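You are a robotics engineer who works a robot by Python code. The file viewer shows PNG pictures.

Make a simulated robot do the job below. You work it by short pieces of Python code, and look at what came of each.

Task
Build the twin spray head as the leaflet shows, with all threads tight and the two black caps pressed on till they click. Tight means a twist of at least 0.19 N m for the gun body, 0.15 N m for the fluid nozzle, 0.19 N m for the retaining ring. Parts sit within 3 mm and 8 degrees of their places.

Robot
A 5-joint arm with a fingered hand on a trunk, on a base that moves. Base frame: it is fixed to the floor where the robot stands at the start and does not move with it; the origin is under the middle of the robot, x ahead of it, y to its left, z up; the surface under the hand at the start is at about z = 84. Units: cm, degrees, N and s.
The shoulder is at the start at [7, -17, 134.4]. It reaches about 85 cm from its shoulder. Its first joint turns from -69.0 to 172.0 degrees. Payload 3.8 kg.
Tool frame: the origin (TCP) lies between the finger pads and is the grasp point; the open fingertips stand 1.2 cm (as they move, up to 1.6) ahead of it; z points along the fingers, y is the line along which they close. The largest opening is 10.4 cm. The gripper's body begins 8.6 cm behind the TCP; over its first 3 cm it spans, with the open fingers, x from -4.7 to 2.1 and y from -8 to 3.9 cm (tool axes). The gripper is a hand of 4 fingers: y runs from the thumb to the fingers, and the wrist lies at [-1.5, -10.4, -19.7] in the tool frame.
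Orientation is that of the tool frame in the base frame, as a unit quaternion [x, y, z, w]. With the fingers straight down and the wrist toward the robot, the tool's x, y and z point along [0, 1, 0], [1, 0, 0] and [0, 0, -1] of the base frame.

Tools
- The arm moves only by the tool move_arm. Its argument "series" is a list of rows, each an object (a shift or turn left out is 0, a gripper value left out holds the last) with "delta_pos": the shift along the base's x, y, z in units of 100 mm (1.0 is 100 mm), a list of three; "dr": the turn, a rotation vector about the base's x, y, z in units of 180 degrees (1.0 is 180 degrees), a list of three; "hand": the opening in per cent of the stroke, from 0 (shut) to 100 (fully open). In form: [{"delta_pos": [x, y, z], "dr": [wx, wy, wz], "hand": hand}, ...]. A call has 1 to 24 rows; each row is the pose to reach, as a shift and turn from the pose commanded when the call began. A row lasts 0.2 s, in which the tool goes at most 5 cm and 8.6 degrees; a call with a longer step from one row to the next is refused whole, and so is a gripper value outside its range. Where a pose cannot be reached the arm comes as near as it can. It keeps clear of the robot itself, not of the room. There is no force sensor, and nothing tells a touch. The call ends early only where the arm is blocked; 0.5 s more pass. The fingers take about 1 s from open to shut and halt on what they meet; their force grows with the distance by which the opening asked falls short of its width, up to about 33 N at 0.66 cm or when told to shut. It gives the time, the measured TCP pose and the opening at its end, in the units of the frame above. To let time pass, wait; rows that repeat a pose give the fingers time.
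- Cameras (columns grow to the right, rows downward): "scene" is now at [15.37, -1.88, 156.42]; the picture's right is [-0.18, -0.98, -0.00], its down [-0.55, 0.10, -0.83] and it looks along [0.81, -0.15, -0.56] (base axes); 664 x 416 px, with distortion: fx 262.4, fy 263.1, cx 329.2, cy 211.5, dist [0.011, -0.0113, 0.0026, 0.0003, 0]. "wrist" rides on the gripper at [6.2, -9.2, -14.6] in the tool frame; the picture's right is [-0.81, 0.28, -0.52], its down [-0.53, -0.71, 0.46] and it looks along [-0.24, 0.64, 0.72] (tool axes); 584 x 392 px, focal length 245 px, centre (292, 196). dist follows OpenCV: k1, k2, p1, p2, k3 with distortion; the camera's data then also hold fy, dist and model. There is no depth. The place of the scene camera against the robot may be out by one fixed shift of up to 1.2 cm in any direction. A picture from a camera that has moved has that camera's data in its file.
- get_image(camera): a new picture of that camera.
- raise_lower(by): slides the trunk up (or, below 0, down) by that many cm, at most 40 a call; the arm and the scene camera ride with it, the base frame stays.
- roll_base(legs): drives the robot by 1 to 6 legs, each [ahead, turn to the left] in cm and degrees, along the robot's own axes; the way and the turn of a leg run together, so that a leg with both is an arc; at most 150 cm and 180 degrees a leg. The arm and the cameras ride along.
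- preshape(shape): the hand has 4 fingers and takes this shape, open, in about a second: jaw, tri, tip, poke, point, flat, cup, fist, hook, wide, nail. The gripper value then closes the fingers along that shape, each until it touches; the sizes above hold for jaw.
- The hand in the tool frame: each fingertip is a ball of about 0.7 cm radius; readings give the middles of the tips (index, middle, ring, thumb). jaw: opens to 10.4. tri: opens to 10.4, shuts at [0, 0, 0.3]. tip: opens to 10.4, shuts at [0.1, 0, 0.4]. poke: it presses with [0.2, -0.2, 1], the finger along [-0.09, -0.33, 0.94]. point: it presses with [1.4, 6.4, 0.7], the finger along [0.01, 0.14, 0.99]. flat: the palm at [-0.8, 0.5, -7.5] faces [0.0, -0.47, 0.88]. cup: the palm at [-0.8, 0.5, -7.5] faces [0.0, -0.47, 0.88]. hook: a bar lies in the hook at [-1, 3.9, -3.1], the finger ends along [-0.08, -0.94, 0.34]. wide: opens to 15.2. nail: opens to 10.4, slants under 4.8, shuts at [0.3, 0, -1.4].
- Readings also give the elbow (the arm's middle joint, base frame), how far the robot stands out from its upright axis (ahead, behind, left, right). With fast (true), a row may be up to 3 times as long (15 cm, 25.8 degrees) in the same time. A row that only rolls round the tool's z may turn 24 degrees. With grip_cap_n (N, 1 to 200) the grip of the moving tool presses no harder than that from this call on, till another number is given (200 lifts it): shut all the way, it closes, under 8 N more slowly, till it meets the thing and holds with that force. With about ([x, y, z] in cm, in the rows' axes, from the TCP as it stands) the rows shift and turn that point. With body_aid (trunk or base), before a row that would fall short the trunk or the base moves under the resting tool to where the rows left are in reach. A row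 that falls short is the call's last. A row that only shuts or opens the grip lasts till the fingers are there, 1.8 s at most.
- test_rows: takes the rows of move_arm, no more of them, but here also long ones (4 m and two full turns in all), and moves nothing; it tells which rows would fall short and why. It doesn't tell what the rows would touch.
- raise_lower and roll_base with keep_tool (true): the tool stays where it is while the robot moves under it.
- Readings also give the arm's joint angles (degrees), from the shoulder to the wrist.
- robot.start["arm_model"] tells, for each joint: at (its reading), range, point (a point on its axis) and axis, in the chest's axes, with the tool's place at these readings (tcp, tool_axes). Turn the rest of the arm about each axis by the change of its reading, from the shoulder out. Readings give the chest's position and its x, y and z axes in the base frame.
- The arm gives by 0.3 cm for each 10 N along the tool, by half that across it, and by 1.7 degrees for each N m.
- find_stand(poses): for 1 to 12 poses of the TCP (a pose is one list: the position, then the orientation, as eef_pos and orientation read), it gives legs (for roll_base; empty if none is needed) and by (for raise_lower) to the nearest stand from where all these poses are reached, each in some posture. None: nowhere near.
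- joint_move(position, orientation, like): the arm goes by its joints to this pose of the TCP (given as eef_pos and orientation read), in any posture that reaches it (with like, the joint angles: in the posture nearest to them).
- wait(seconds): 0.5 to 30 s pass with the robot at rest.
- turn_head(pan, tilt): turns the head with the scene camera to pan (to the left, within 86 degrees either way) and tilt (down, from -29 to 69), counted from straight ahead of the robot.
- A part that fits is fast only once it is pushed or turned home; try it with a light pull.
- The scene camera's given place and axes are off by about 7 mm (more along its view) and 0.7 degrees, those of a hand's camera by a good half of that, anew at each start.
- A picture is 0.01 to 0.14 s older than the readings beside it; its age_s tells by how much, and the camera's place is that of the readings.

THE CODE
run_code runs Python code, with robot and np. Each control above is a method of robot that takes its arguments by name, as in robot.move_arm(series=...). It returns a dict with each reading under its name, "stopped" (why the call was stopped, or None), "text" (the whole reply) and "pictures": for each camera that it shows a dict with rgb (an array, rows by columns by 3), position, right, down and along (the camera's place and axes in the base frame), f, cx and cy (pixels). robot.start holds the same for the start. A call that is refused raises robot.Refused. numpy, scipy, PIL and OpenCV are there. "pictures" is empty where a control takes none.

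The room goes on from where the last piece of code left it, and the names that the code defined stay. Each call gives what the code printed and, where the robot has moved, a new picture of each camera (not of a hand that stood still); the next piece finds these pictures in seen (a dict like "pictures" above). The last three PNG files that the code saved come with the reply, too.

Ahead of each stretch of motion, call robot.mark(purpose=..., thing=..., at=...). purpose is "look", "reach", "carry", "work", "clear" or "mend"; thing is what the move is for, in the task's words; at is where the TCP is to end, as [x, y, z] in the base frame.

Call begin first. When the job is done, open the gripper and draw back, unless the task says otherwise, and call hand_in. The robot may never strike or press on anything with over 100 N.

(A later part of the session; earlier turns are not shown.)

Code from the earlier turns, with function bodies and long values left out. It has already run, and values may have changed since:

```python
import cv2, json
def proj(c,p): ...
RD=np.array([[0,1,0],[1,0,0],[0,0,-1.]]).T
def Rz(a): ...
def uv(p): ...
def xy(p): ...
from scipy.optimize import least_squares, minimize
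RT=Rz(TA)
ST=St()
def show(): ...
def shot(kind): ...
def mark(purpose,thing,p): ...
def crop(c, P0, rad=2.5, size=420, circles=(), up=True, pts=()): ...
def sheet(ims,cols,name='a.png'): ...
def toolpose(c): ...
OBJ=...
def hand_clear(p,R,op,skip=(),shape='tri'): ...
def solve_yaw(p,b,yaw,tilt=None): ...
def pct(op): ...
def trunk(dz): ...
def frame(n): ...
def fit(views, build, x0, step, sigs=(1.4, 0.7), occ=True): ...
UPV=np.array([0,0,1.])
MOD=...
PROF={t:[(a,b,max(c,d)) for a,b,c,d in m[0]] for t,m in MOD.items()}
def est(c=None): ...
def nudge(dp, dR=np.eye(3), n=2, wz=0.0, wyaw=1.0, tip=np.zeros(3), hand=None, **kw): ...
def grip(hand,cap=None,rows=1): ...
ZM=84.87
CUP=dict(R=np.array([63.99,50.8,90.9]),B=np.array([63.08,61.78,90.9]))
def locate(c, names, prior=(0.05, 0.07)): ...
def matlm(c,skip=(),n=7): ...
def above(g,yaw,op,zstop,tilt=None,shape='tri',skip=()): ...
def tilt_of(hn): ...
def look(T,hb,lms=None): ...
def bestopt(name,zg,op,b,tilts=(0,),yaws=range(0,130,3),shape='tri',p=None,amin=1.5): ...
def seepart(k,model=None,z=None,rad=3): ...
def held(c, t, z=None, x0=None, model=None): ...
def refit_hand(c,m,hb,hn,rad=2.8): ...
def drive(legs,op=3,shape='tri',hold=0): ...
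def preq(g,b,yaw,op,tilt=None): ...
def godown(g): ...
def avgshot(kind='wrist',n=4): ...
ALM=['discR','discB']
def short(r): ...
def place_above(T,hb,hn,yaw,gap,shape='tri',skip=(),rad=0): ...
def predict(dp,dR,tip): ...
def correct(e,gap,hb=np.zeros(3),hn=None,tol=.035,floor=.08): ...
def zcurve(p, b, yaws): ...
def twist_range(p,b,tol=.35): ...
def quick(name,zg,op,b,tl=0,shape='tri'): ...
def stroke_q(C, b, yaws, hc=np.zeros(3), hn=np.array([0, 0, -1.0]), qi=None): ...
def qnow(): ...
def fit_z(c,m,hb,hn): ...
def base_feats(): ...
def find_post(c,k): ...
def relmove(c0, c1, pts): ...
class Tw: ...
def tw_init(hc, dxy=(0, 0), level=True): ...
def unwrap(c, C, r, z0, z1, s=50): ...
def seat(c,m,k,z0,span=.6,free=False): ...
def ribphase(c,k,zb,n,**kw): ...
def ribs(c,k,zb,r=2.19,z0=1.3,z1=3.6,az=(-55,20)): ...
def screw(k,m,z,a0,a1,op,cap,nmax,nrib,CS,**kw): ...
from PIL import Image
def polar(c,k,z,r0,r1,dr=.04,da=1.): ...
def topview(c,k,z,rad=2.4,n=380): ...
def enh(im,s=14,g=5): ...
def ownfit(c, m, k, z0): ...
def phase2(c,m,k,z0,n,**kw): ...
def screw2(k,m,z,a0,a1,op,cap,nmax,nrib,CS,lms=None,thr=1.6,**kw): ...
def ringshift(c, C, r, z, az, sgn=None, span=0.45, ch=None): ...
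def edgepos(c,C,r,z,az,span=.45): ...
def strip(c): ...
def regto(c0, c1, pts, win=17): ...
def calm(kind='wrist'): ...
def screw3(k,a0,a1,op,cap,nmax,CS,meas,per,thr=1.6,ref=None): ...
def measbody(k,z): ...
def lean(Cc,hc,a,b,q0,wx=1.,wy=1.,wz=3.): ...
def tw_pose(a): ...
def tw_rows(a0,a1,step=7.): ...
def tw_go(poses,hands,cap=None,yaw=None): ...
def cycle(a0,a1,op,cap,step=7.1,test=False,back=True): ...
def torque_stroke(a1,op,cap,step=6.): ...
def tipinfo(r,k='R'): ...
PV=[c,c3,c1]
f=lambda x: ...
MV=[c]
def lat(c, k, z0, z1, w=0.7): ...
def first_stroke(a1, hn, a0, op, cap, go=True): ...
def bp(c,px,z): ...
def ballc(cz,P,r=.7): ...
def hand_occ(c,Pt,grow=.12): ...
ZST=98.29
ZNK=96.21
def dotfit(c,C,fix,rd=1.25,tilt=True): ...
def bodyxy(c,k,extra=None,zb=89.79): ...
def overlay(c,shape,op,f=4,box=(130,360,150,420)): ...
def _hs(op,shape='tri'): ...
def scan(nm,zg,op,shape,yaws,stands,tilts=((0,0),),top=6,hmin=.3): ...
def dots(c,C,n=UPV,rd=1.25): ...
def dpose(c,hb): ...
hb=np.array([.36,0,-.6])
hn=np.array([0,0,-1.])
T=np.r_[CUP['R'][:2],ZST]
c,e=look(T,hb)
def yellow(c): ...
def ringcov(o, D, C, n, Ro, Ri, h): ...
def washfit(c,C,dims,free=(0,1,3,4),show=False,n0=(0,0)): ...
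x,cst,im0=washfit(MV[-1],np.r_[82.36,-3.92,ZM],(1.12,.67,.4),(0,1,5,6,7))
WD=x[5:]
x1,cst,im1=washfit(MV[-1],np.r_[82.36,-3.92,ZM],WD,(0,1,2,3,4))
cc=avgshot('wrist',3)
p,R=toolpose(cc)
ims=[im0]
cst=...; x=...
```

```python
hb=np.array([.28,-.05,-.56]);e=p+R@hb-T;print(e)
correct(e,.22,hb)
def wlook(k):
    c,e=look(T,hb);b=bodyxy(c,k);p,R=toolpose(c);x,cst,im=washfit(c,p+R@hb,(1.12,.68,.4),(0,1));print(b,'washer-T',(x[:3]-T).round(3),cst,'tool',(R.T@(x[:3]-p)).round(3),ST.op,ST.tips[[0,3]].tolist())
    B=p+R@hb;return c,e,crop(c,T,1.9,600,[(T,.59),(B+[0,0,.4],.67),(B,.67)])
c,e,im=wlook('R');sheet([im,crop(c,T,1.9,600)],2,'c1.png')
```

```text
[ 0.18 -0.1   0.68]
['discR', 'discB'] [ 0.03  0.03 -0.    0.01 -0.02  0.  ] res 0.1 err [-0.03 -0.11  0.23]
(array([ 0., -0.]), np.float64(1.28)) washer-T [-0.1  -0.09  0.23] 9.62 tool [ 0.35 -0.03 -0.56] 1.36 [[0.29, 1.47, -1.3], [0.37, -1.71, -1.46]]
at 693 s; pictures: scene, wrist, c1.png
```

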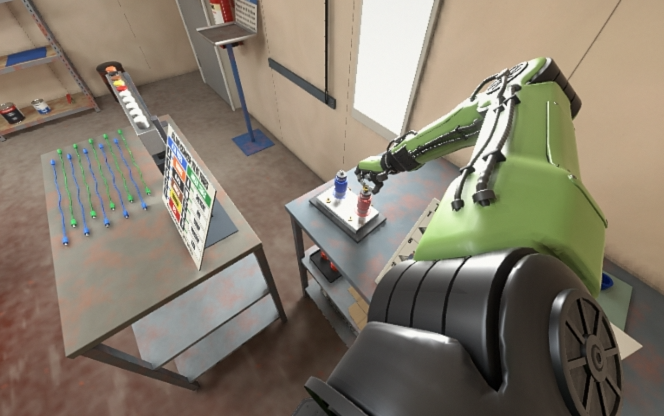

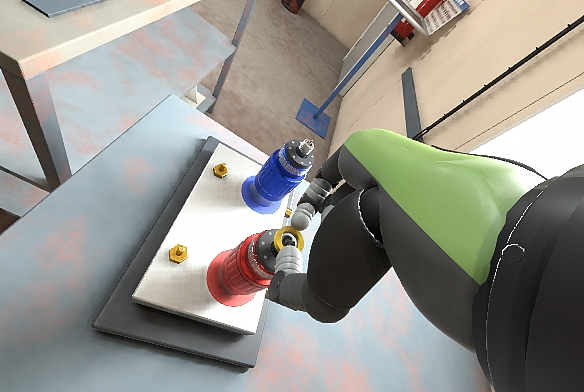

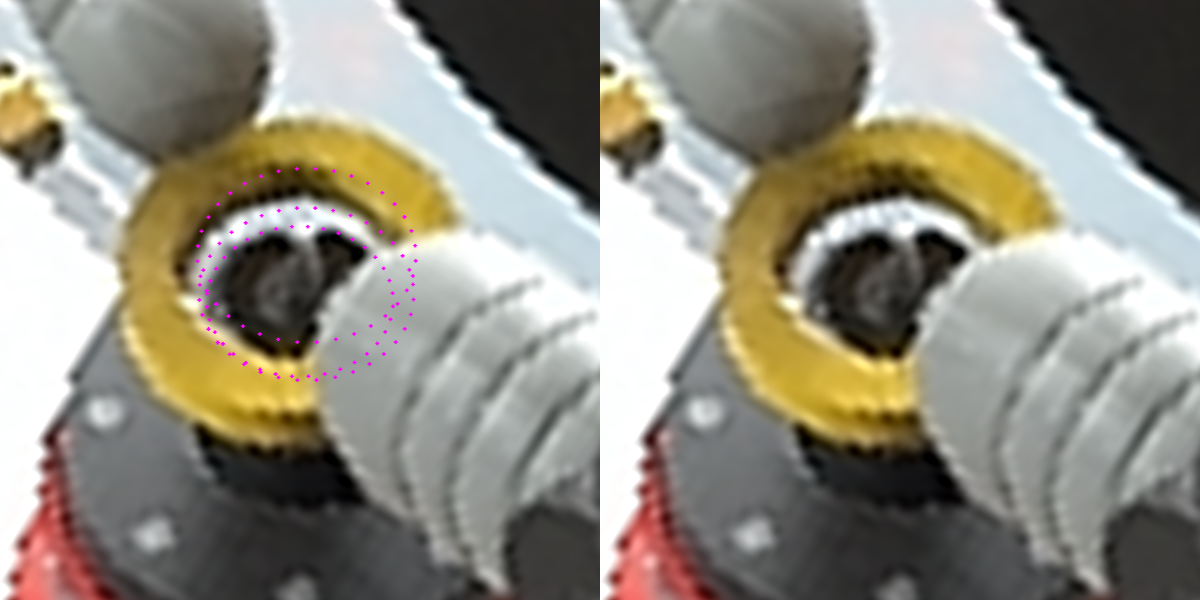

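```python
d,_=nudge([.07,.07,0],n=1,tip=hb,wz=1,wyaw=.1);hb=np.array([.33,-.04,-.56])
c,e,im=wlook('R');sheet([im,crop(c,T,1.9,600)],2,'c1.png')
```

```text
['discR', 'discB'] [-0.02  0.01  0.    0.01  0.01  0.05] res 0.25 err [0.06 0.04 0.08]
(array([-0.01, -0.02]), np.float64(1.27)) washer-T [0.04 0.05 0.08] 9.52 tool [ 0.34 -0.03 -0.56] 1.36 [[0.29, 1.47, -1.3], [0.37, -1.71, -1.46]]
at 693 s; pictures: scene, wrist, c1.png
```

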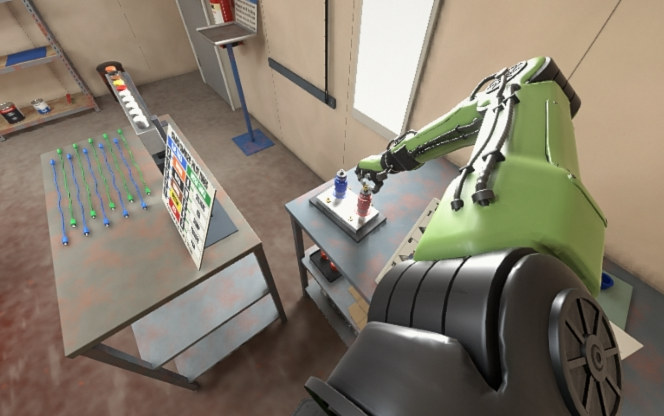

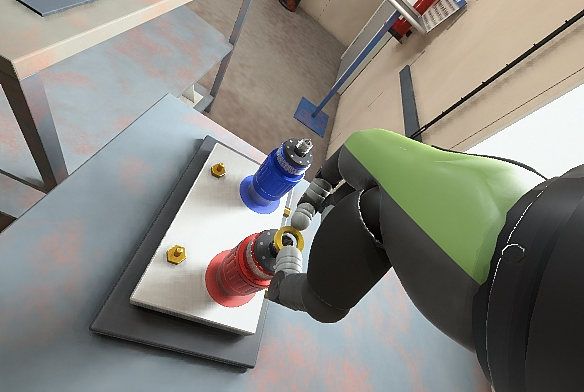

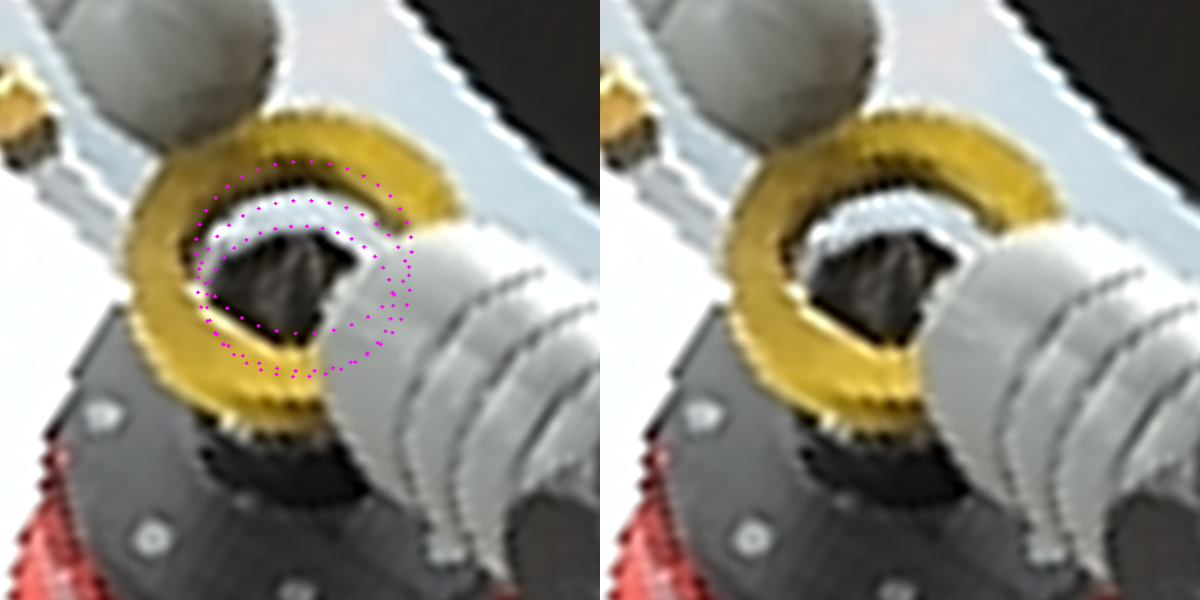

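```python
trunk(-.5)
c,e,im=wlook('R');sheet([im,crop(c,T,1.9,600)],2,'c1.png')
```

```text
['discR', 'discB'] [ 0.06  0.02  0.01  0.01 -0.04 -0.02] res 0.08 err [ 0.07  0.04 -0.34]
(array([-0.01,  0.  ]), np.float64(1.29)) washer-T [ 0.04  0.02 -0.34] 11.57 tool [ 0.36 -0.06 -0.56] 1.39 [[0.29, 1.47, -1.3], [0.37, -1.71, -1.46]]
at 694 s; pictures: scene, wrist, c1.png
```

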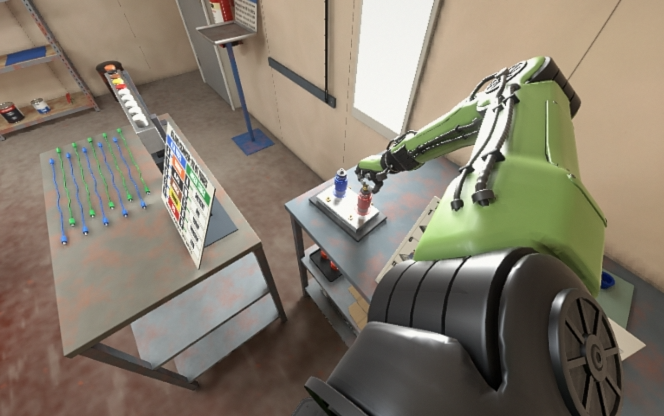

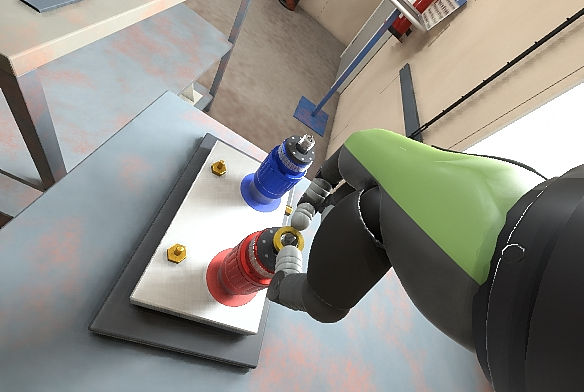

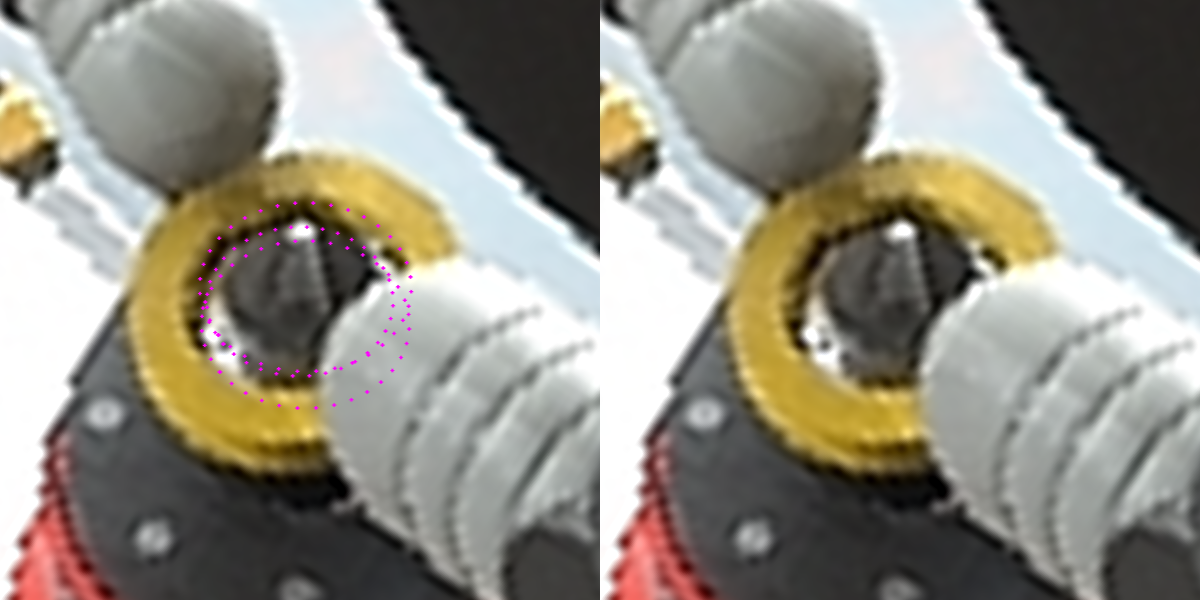

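```python
trunk(-1.0);c,e,im=wlook('R')
mark('clear','yellow washer',ST.p+[0,0,148.3-ST.b[3]])
grip(pct(3.2));trunk(148.3-ST.b[3]);show()
c=avgshot('wrist');print(locate(c,ALM));PV.append(c);ZW=ZNK+.56
x,cst,im2=washfit(c,np.r_[CUP['R'][:2],ZW],(1.12,.68,.4),(0,1,3,4));print(x.round(3),cst,seat(c,MOD['wash'],'R',ZW))
sheet([im,crop(c,T-[0,0,1.2],2.5,600,[(T,.59),(np.r_[T[:2],ZW+.4],1.12),(np.r_[T[:2],ZW],1.12)])],2,'c1.png')
```

```text
['discR', 'discB'] [-0.   -0.02 -0.03 -0.04  0.01 -0.  ] res 0.11 err [ 0.06  0.05 -1.35]
(array([-0.01,  0.02]), np.float64(1.28)) washer-T [ 0.01  0.14 -1.35] 47.31 tool [ 0.38  0.06 -0.56] 1.38 [[0.29, 1.47, -1.3], [0.37, -1.71, -1.46]]
t 698.6 p [ 64.31  51.04 106.4 ] yaw 87.1 z-axis [ 0.02 -0.11] q [-55.2  95.7  76.8   3.4 108.8] b [ 13.2   -0.21 103.35 148.23] op 3.25 stop None
(['discR', 'discB'], array([ 0.01, -0.02,  0.01, -0.01, -0.03, -0.03]), array([-0.08,  0.1 ,  0.21, -0.08]))
[64.16 50.99 96.77 -0.51 -0.14  1.12  0.68  0.4 ] 23.74 (np.float64(97.006), np.float64(1.5))
at 699 s; pictures: scene, wrist, c1.png
```

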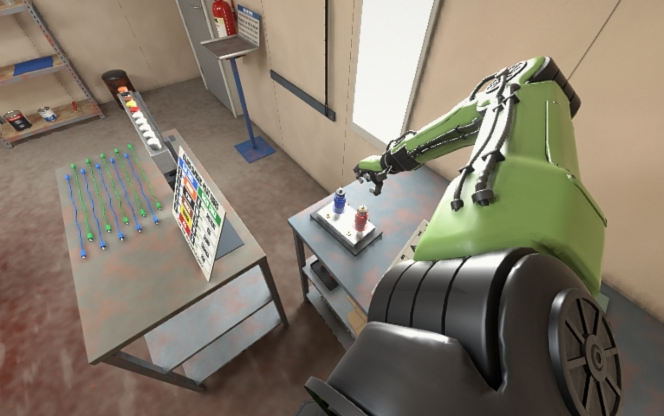

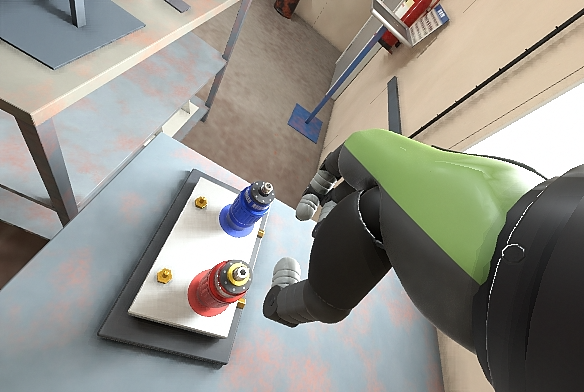

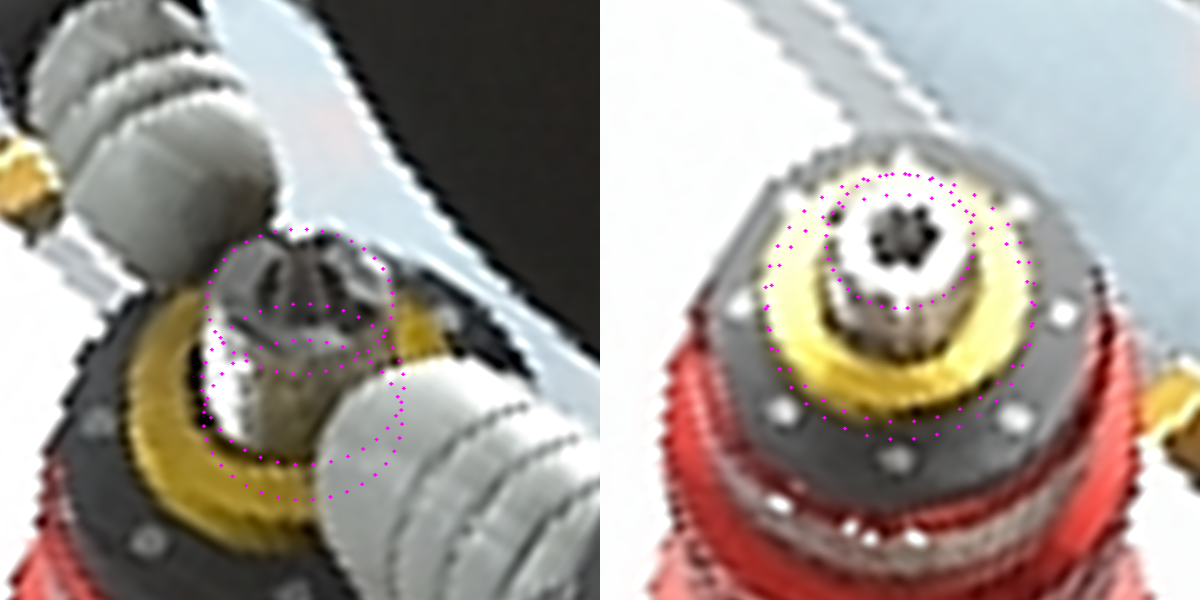

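```python
p=np.array([*OBJ['washB'][1:3],84.1]);print([(a,round(float(h[0]),2),h[1]) for a in range(14,34,2) for h in [hand_clear(p,Rz(a)@RD,3.0,['washB'],'nail')]])
S2=[(13.1,v,h) for v in (6,10,14,18,21) for h in (56,62,68,74)]
o=scan('washB',84.1,3.0,'nail',(22,24,26),S2,top=0,hmin=.2);print([(x[4],x[2],x[0],x[6][0]) for x in o if x[0]>1.9 and x[2]==24])
for b in [(13.1,10,100),(13.1,10,105),(13.1,14,97),(13.1,14,103),(13.1,18,95)]:
    bestopt('cupB',96.2,3,b,shape='nail',p=np.r_[CUP['B'][:2],96.2],yaws=range(80,110,4))
```

```text
[(14, 0.11, 'acB'), (16, 0.18, 'acB'), (18, 0.22, 'acB'), (20, 0.27, 'acB'), (22, 0.32, 'acB'), (24, 0.36, 'acB'), (26, 0.27, 'nozA'), (28, 0.12, 'nozA'), (30, -0.04, 'nozA'), (32, -0.18, 'nozA')]
[((13.1, 10, 68), 24, 3.6, -64), ((13.1, 10, 74), 24, 3.2, -63), ((13.1, 14, 56), 24, 3.1, -64), ((13.1, 14, 62), 24, 3.2, -63), ((13.1, 14, 68), 24, 2.9, -62), ((13.1, 18, 56), 24, 2.5, -62), ((13.1, 18, 62), 24, 2.4, -61), ((13.1, 14, 74), 24, 2.3, -60), ((13.1, 18, 68), 24, 2.0, -60)]
cupB [ 13.1  10.  100. ] tilt 0 yaws 80 108 best yaw 80 z 136.5 arm 14.8 hand 4.3 cupR [-58. 105.  83.  -5. 121.]
cupB [ 13.1  10.  105. ] tilt 0 yaws 80 108 best yaw 80 z 139.1 arm 14.8 hand 4.3 cupR [-57.  96.  80.  -5. 116.]
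cupB [13.1 14.  97. ] tilt 0 yaws 80 108 best yaw 80 z 137.5 arm 14.9 hand 4.3 cupR [-56. 102.  88.  -9. 116.]
cupB [ 13.1  14.  103. ] tilt 0 yaws 80 108 best yaw 80 z 140.9 arm 14.9 hand 4.3 cupR [-56.  91.  84.  -8. 110.]
cupB [13.1 18.  95. ] tilt 0 yaws 80 108 best yaw 80 z 139.0 arm 14.9 hand 4.3 cupR [-55.  98.  92. -11. 110.]
at 699 s; pictures: none, as the robot has not moved
```

```python
g=np.array([*OBJ['washB'][1:3],84.1]);mark('reach','yellow washer',g)
drive([[14.3,-26],[0,64-ST.b[2]+26]],op=3.2,shape='nail')
above(g,23,3.0,90.0,shape='nail',skip=['washB']);print(ST.tips[[0,3]].tolist())
c,x=seepart('washB',rad=3);MV.append(c)
for nm in ('nozA','acB'):
    xx,s=fit([c],lambda y:(*MOD[OBJ[nm][0]],np.r_[y,ZM],UPV),OBJ[nm][1:3],.05);print(nm,xx,OBJ[nm][1:3],round(s,2))
```

```text
drive: arm 8.4 base 0.9 hand 8.5 [ 13.11  13.96  64.   148.23]
   landed [ 13.22  13.81  63.35 148.32] None
trunk 123.9 [-63.59  98.13  59.83   7.01 132.99] arm clear 3.4 hand (np.float64(0.34726987266465104), 'acB')
t 706.0 p [93.38 11.53 90.23] yaw 23.0 z-axis [0.15 0.06] q [-63.6  98.3  59.8   7.  133.1] b [ 13.02  13.73  63.37 129.96] op 3.15 stop None
[[0.21, 2.32, -1.29], [0.16, -2.32, -1.46]]
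4 [-0.1   0.15 -0.05  0.1   0.02  0.02] tcp [93.41 11.58 90.13] washB [93.5  11.43] map [93.5  11.46] score 1.58
nozA [90.25  7.33] (np.float64(90.20162667012208), np.float64(7.335920148015024)) 1.12
acB [95.67  6.69] (np.float64(95.66870772963748), np.float64(6.691507740795613)) -0.0
at 706 s; pictures: scene, wrist, c1.png
```

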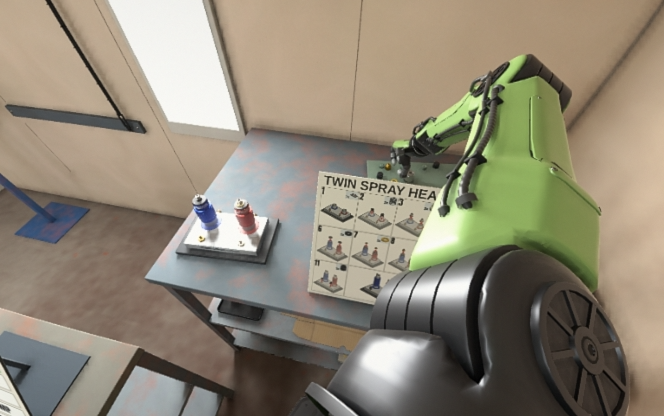

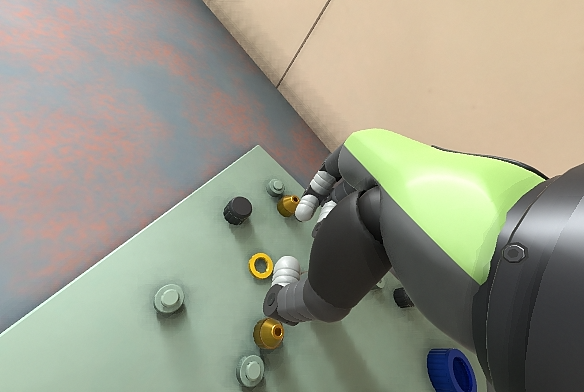

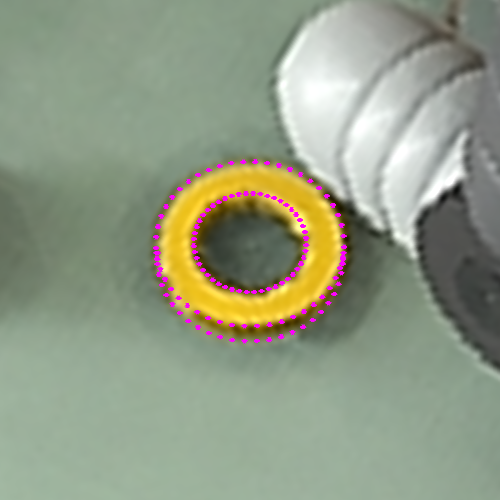

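```python
g=np.r_[x,ZM-.8]-ST.Re@np.array([.05,-.03,0]);print(hand_clear(g,ST.Re,3.1,['washB'],'nail'));godown(g)
c=shot('wrist');r=locate(c,matlm(c,['washB']));est(c);print(r[0],r[1],ST.pe,g,ST.tips.tolist())
hb,hn,xx,s=held(c,'wash',x0=x);print(hb,xx,s)
Image.fromarray(c['rgb'][160:390,150:420]).resize((1080,920),Image.BICUBIC).save('c2.png')
```

```text
(np.float64(0.27085091578798304), 'acB')
t 707.7 p [93.55 11.35 84.04] yaw 23.0 z-axis [0.15 0.06] q [-63.5  98.2  59.1   7.6 133. ] b [ 13.04  13.65  63.37 123.57] op 3.16 stop None
['nozA', 'capA'] [ 0.1  -0.03 -0.2   0.01 -0.03 -0.05] [93.64 11.39 84.09] [93.55 11.39 84.07] [[0.22, 2.17, -1.43], [-0.87, -0.39, -4.73], [-2.53, -0.7, -5.49], [0.16, -2.32, -1.46]]
[ 0.04 -0.09 -0.78] [93.53 11.38] 1.436162224978439
at 708 s; pictures: scene, wrist, c2.png
```

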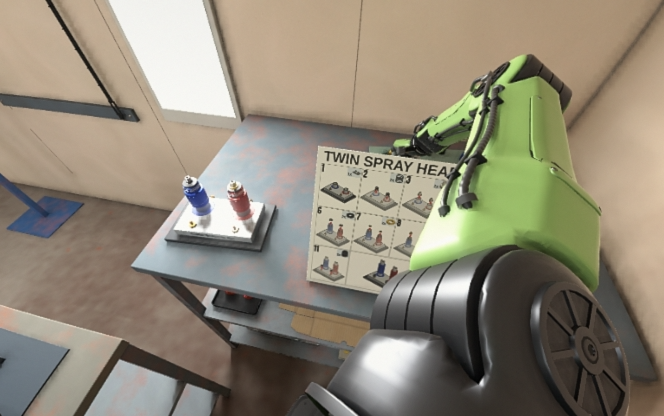

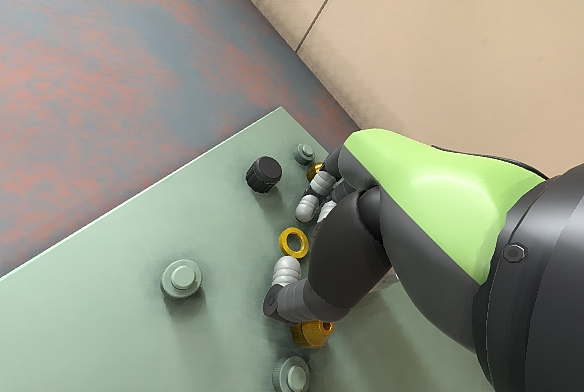

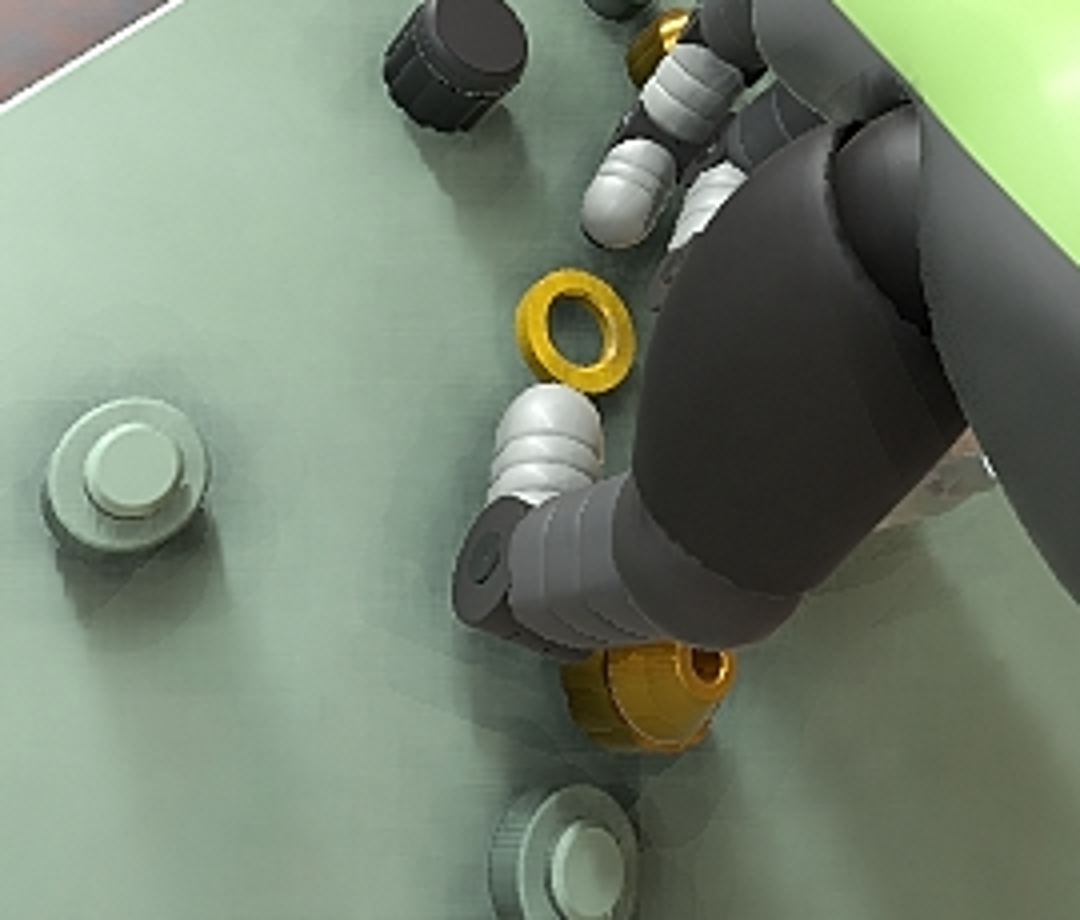

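```python
grip(0,5,rows=4);print(ST.r['time_s'],ST.p,ST.tips[[0,3]].tolist(),ST.op)
c0=shot('wrist');locate(c0,matlm(c0,['washB']));print(held(c0,'wash',x0=xx))
mark('carry','yellow washer',np.r_[CUP['B'][:2],96.3])
if 1.1<ST.op<1.9:
    trunk(1.2);c=shot('wrist');est(c);print(ST.pe,ST.tips[[0,3]].tolist(),ST.op)
    x,ims=refit_hand(c,MOD['wash'],np.array([.05,-.05,-.62]),np.array([0,0,-1.]),2.2);sheet(ims,2,'c1.png')
```

```text
709.0 [93.53 11.28 84.13] [[0.3, 1.49, -1.34], [0.29, -1.59, -1.52]] 1.66
(array([ 0.1 , -0.16, -0.87]), array([ 0.,  0., -1.]), array([93.49, 11.43]), np.float64(1.341602082979255))
[93.55 11.33 85.27] [[0.33, 1.36, -1.4], [0.27, -1.75, -1.41]] 1.51
in hand: was [ 0.05 -0.05  0.    0.  ] free [ 0.02 -0.04  0.2  -0.  ] 1.53 no tilt [ 0.11 -0.07] 1.44
at 710 s; pictures: scene, wrist, c1.png
```

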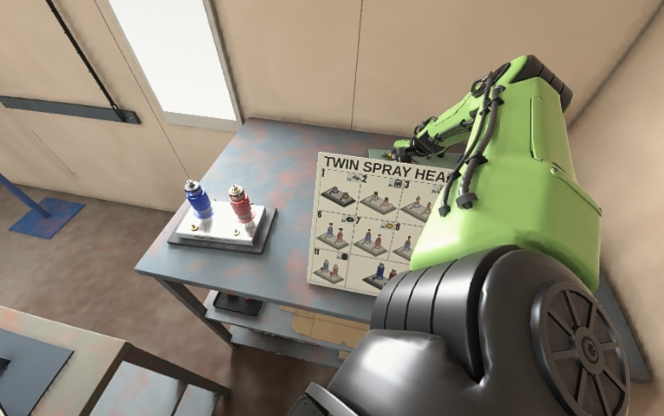

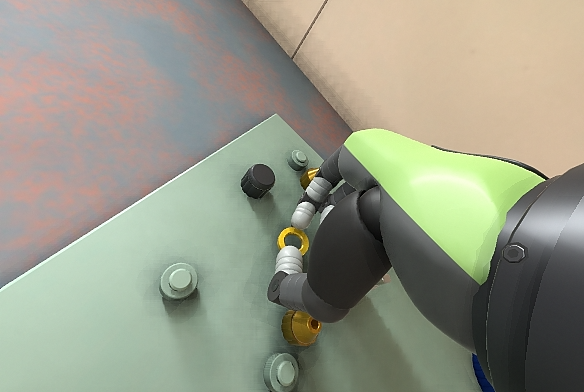

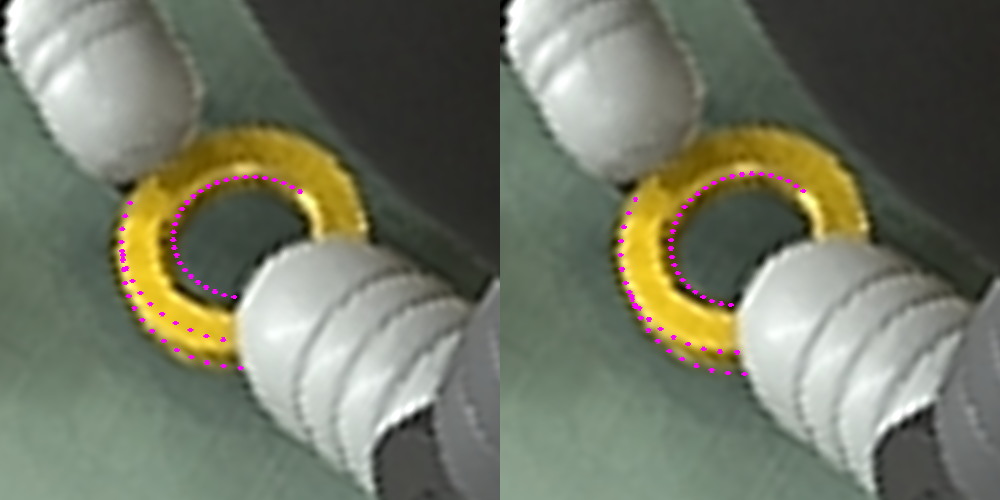

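```python
cc=avgshot('wrist',4);ims=[]
for v,h0 in ((c0,[.1,-.1,-.75]),(cc,[.08,-.07,-.68])):
    p,R=toolpose(v);x,cst,im=washfit(v,p+R@np.array(h0),(1.12,.69,.4),(0,1,3,4));n=np.r_[x[3:5],1];ims.append(im);print(cst,'tool',(R.T@(x[:3]-p)).round(3),'tilt tool',np.degrees((R.T@n)[:2]).round(1))
sheet(ims+[crop(v,toolpose(v)[0]+toolpose(v)[1]@np.array([.1,-.1,-.9]),1.8,400) for v in (c0,cc)],4,'a.png')
```

```text
12.53 tool [ 0.05 -0.   -0.75] tilt tool [-2.3  0.2]
12.74 tool [ 0.07 -0.03 -0.68] tilt tool [ 9.3 -3.8]
at 710 s; pictures: a.png
```

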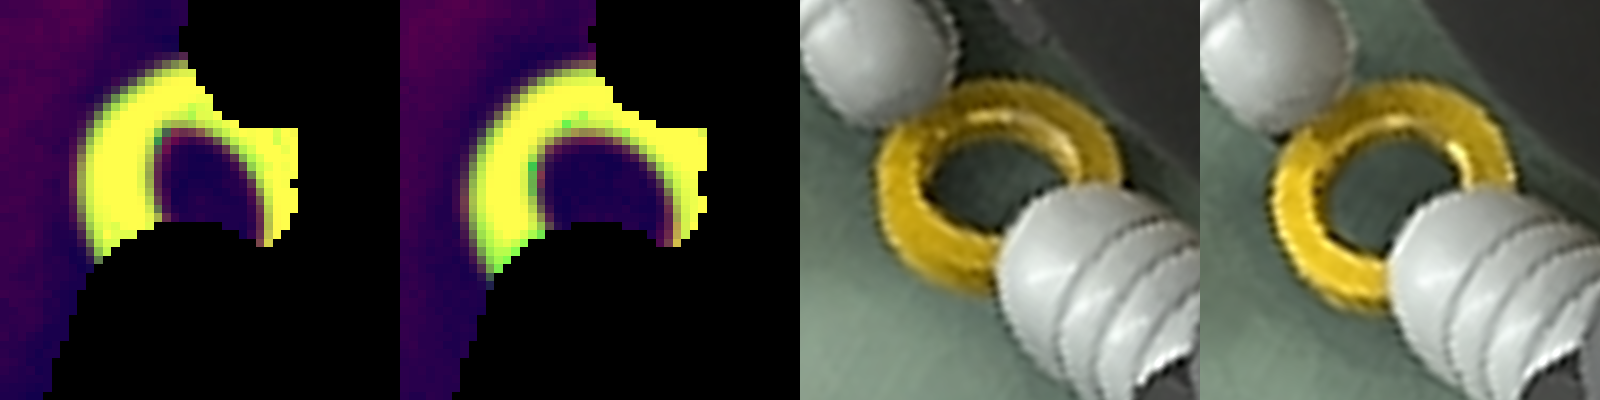

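```python
def wpose(z=-.68,h0=(.07,-.03),n0=(0,0)):
    cc=avgshot('wrist',3);p,R=toolpose(cc);x,cst,im=washfit(cc,p+R@np.r_[h0,z],(1.12,.69,.4),(0,1,3,4),n0=n0);n=np.r_[x[3:5],1];n/=np.linalg.norm(n)
    print(cst,'tool',(R.T@(x[:3]-p)).round(3),'tilt tool',np.degrees((R.T@n)[:2]).round(1),ST.op,ST.tips[[0,3]].tolist());return R.T@(x[:3]-p),R.T@n,[im,crop(cc,p+R@np.array([.1,-.1,-.9]),1.8,400)]
trunk(148.3-ST.b[3]);h2,n2,ims=wpose();sheet(ims,2,'a.png')
```

```text
12.42 tool [ 0.08 -0.05 -0.68] tilt tool [ 9.3 -2.1] 1.51 [[0.33, 1.36, -1.4], [0.33, -1.7, -1.49]]
at 713 s; pictures: scene, wrist, a.png
```

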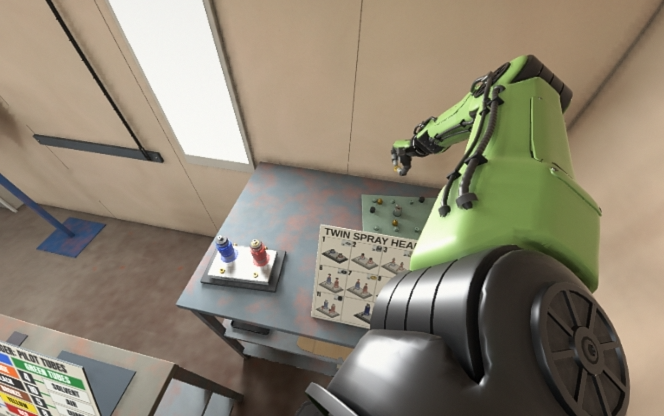

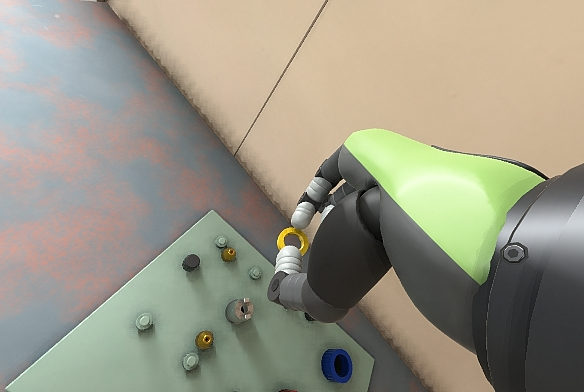

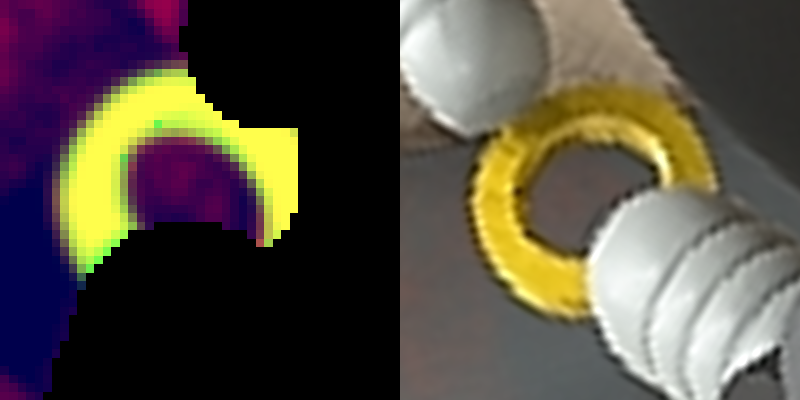

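```python
MV.append(avgshot('wrist',3));OBJ.pop('washB');hb=np.array([.07,-.02,-.66]);hn=np.array([np.tan(np.radians(10)),-np.tan(np.radians(2.5)),-1.]);hn/=np.linalg.norm(hn)
PROF['cupWash']=PROF['cupDia']+[(9.3,9.7,1.12)];OBJ['cupR']=('cupWash',*OBJ['cupR'][1:])
T=np.r_[CUP['B'][:2],ZST]
for h in (98,102):
  for a in (84,92,100):
    s,R=solve_yaw(T-[0,0,.66],(*ST.b[:2],h),a,tilt_of(hn));print(h,a,[(round(z,1),q.round().tolist()) for z,q in s],hand_clear(T-[0,0,2],R,1.6,['cupB'],'nail'))
```

```text
98 84 [(np.float64(137.8), [-54.0, 99.0, 79.0, 11.0, 117.0])] (np.float64(4.862767494120011), 'cupR')
98 92 [(np.float64(136.7), [-54.0, 100.0, 76.0, 19.0, 111.0])] (np.float64(4.842167726762342), 'cupR')
98 100 [(np.float64(135.5), [-54.0, 101.0, 72.0, 27.0, 105.0])] (np.float64(4.926489912593735), 'cupR')
102 84 [(np.float64(140.2), [-54.0, 93.0, 76.0, 12.0, 113.0])] (np.float64(4.862767494120011), 'cupR')
102 92 [(np.float64(139.2), [-54.0, 94.0, 73.0, 20.0, 108.0])] (np.float64(4.842167726762342), 'cupR')
102 100 [(np.float64(137.9), [-54.0, 95.0, 69.0, 28.0, 103.0])] (np.float64(4.926489912593735), 'cupR')
at 713 s; pictures: none, as the robot has not moved
```

```python
drive([[0,99-ST.b[2]]],op=1.6,shape='nail')
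place_above(T,hb,hn,86,.75,shape='nail',rad=1.2)
c,e=look(T,hb);print(bodyxy(c,'B'))
h2,n2,ims=wpose(-.66);print('tilt world',np.degrees((ST.Re@n2)[:2]).round(1),'err',ST.pe+ST.Re@h2-T)
sheet(ims+[crop(c,T,2.2,400,[(T,.59)])],3,'c1.png')
```

```text
drive: arm 15.8 base 1.0 hand 17.4 [ 13.02  13.7   99.   148.17]
   landed [ 13.26  13.71  99.49 148.34] None
trunk 138.6 [-54.22  96.9   77.58  12.71 113.8 ] arm clear 14.4
t 718.9 p [62.88 61.73 98.36] yaw 86.0 z-axis [-10.14  -1.63] q [-54.2  97.   77.4  13.  114. ] b [ 13.07  13.67  99.46 139.33] op 1.5 stop None
['discB'] [-0.02 -0.03 -0.01 -0.03  0.02 -0.  ] res 0.05 err [-0.12  0.11  0.88]
(array([-0.01, -0.  ]), np.float64(1.22))
11.21 tool [-0.02  0.01 -0.68] tilt tool [11.7 -9.8] 1.5 [[0.33, 1.36, -1.4], [0.16, -1.67, -1.46]]
tilt world [-2.5 -7.2] err [-0.03  0.13  0.88]
at 719 s; pictures: scene, wrist, c1.png
```

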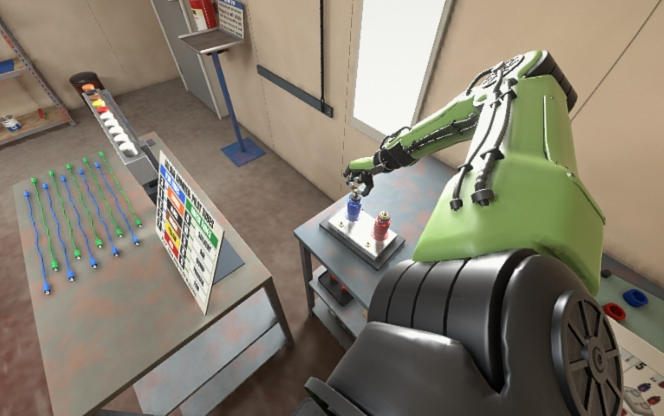

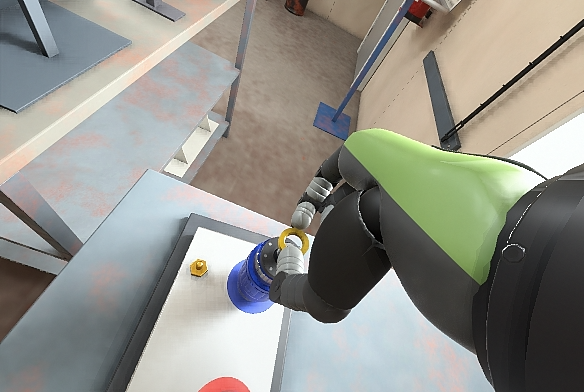

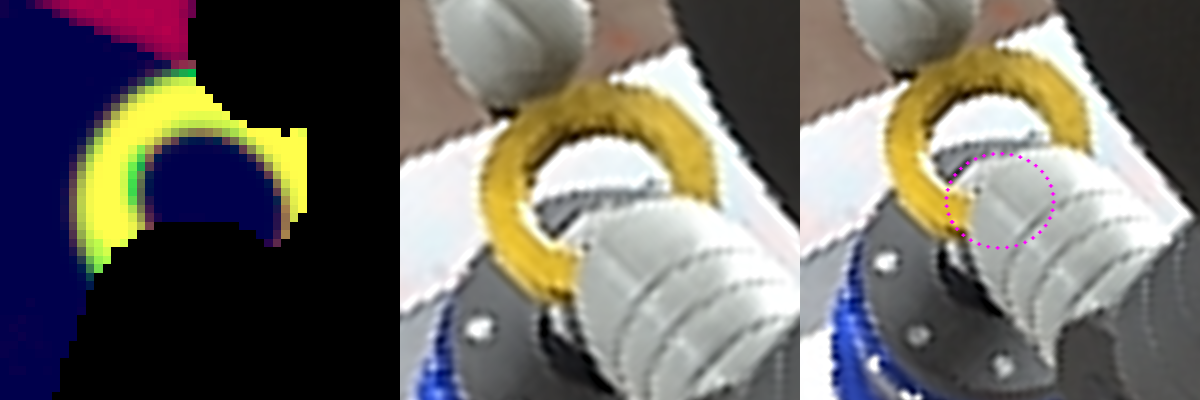

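```python
def wlook(k):
    global hb
    c=avgshot('wrist',2);r=locate(c,ALM);est(c);b=bodyxy(c,k);p,R=toolpose(c);n=R@hn;x,cst,im=washfit(c,p+R@hb,(1.12,.7,.4),(0,1),n0=n[:2]/n[2]);hb=R.T@(x[:3]-p);e=x[:3]-T-np.r_[b[0],0]
    print(b,'washer-T',e.round(3),cst,'tool',hb.round(3),ST.op,ST.tips[[0,3]].tolist())
    B=x[:3];return c,e,crop(c,T,1.9,600,[(T,.59),(B+n*.4,.7,n),(B,.7,n)])
c,e,im=wlook('B');correct(e,.18,hb)
c,e,im=wlook('B');sheet([im,crop(c,T,1.9,600)],2,'c1.png')
```

```text
(array([-0.01, -0.  ]), np.float64(1.22)) washer-T [-0.02  0.14  0.88] 9.65 tool [-0.01  0.01 -0.68] 1.5 [[0.33, 1.36, -1.4], [0.16, -1.67, -1.46]]
(array([-0.  ,  0.04]), np.float64(1.33)) washer-T [-0.01 -0.23  0.12] 7.27 tool [-0.01 -0.02 -0.67] 1.5 [[0.33, 1.36, -1.4], [0.16, -1.67, -1.46]]
at 720 s; pictures: scene, wrist, c1.png
```

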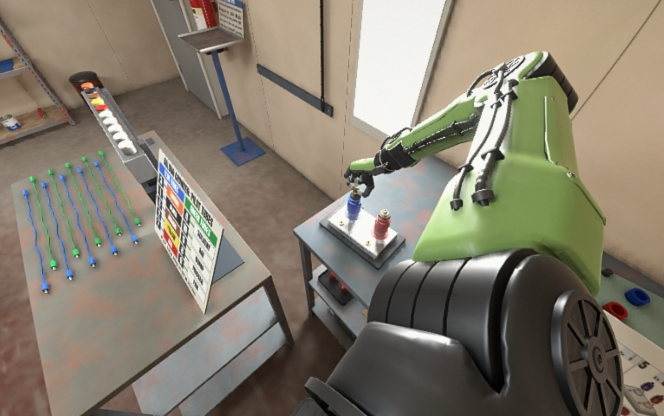

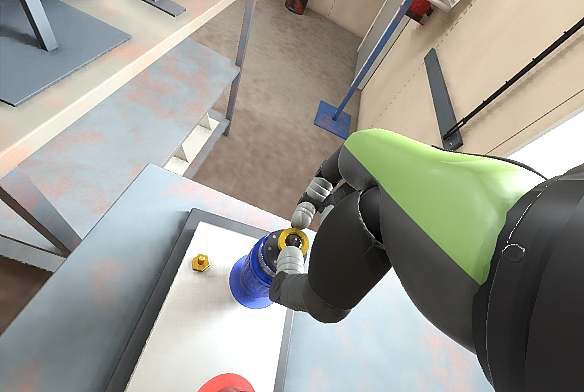

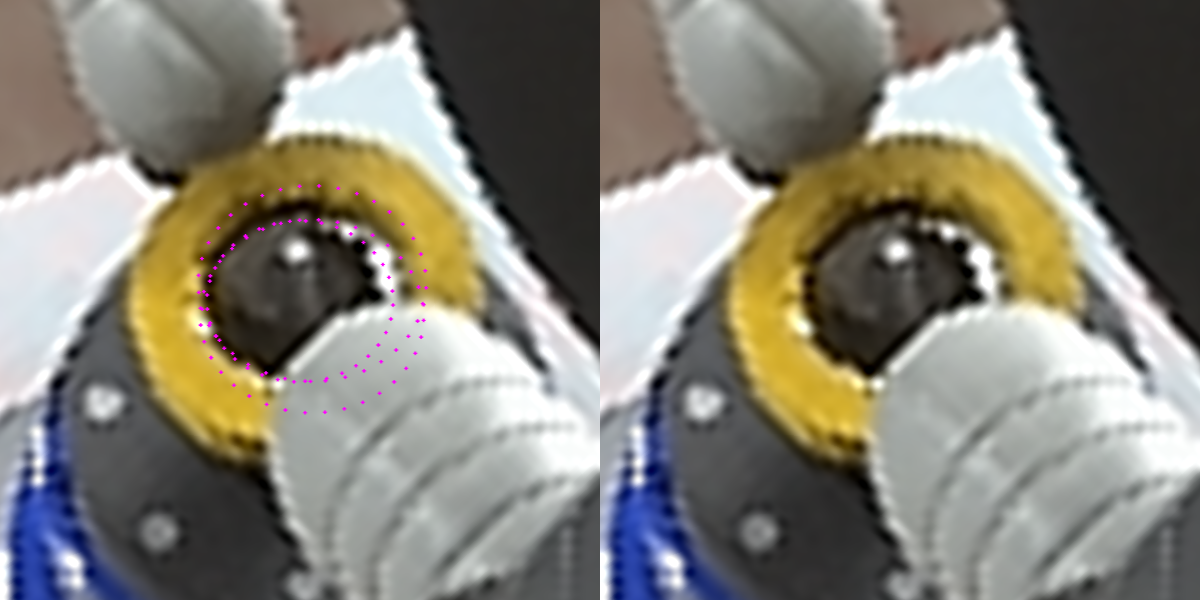

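```python
d,_=nudge([0,.1,0],n=1,tip=hb,wz=1,wyaw=.1)
c,e,im=wlook('B');sheet([im,crop(c,T,1.9,600)],2,'c1.png')
```

```text
(array([0.01, 0.01]), np.float64(1.35)) washer-T [-0.01  0.02  0.07] 9.77 tool [-0.01  0.01 -0.68] 1.5 [[0.33, 1.36, -1.4], [0.16, -1.67, -1.46]]
at 721 s; pictures: scene, wrist, c1.png
```

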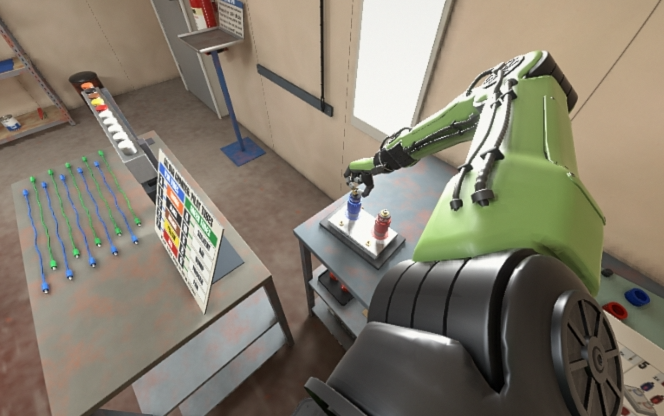

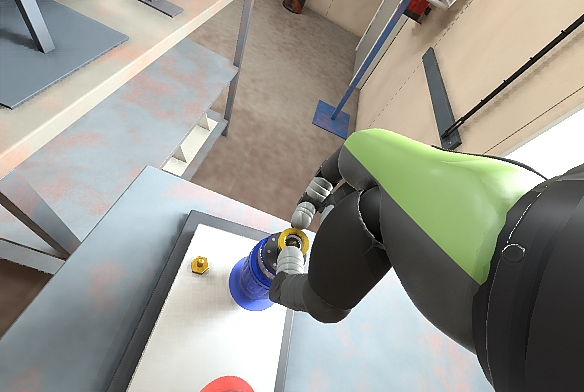

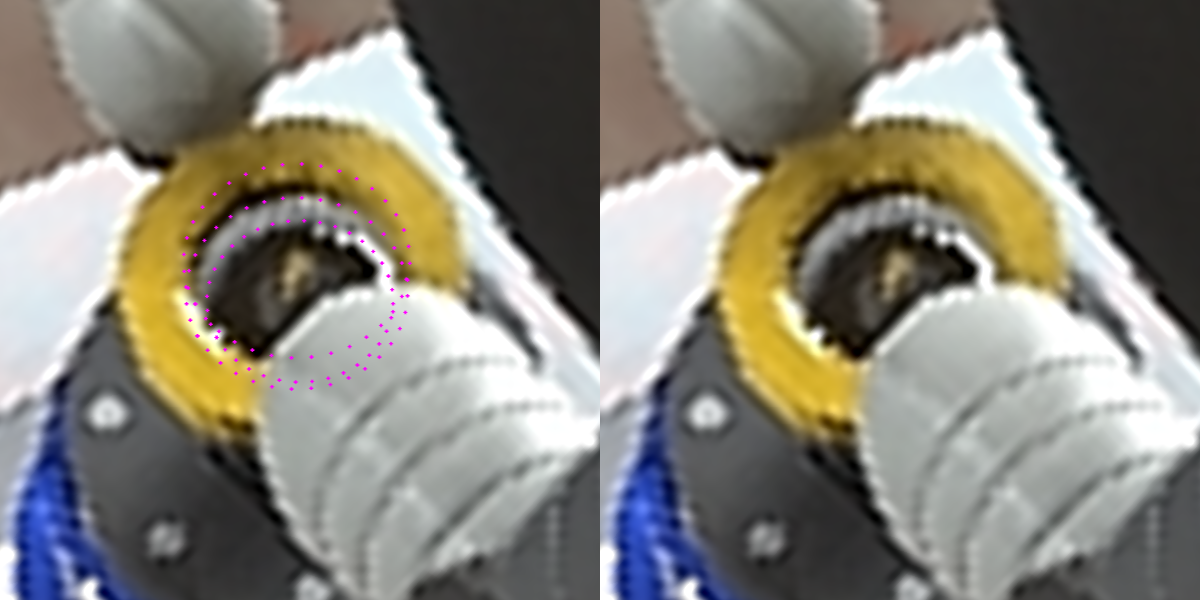

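```python
trunk(-1.35);c,e=look(T,hb);print(ST.op,ST.tips[[0,3]].tolist());p,R=toolpose(c);B=p+R@hb
sheet([crop(c,T-[0,0,.7],2.2,600,[(T,.59),(B+[0,0,.4],1.12)])],1,'c1.png')
```

```text
['discB'] [ 0.   -0.06 -0.01 -0.04 -0.   -0.01] res 0.06 err [-0.16 -0.05 -0.86]
1.54 [[0.33, 1.36, -1.4], [0.23, -1.58, -1.49]]
at 721 s; pictures: scene, wrist, c1.png
```

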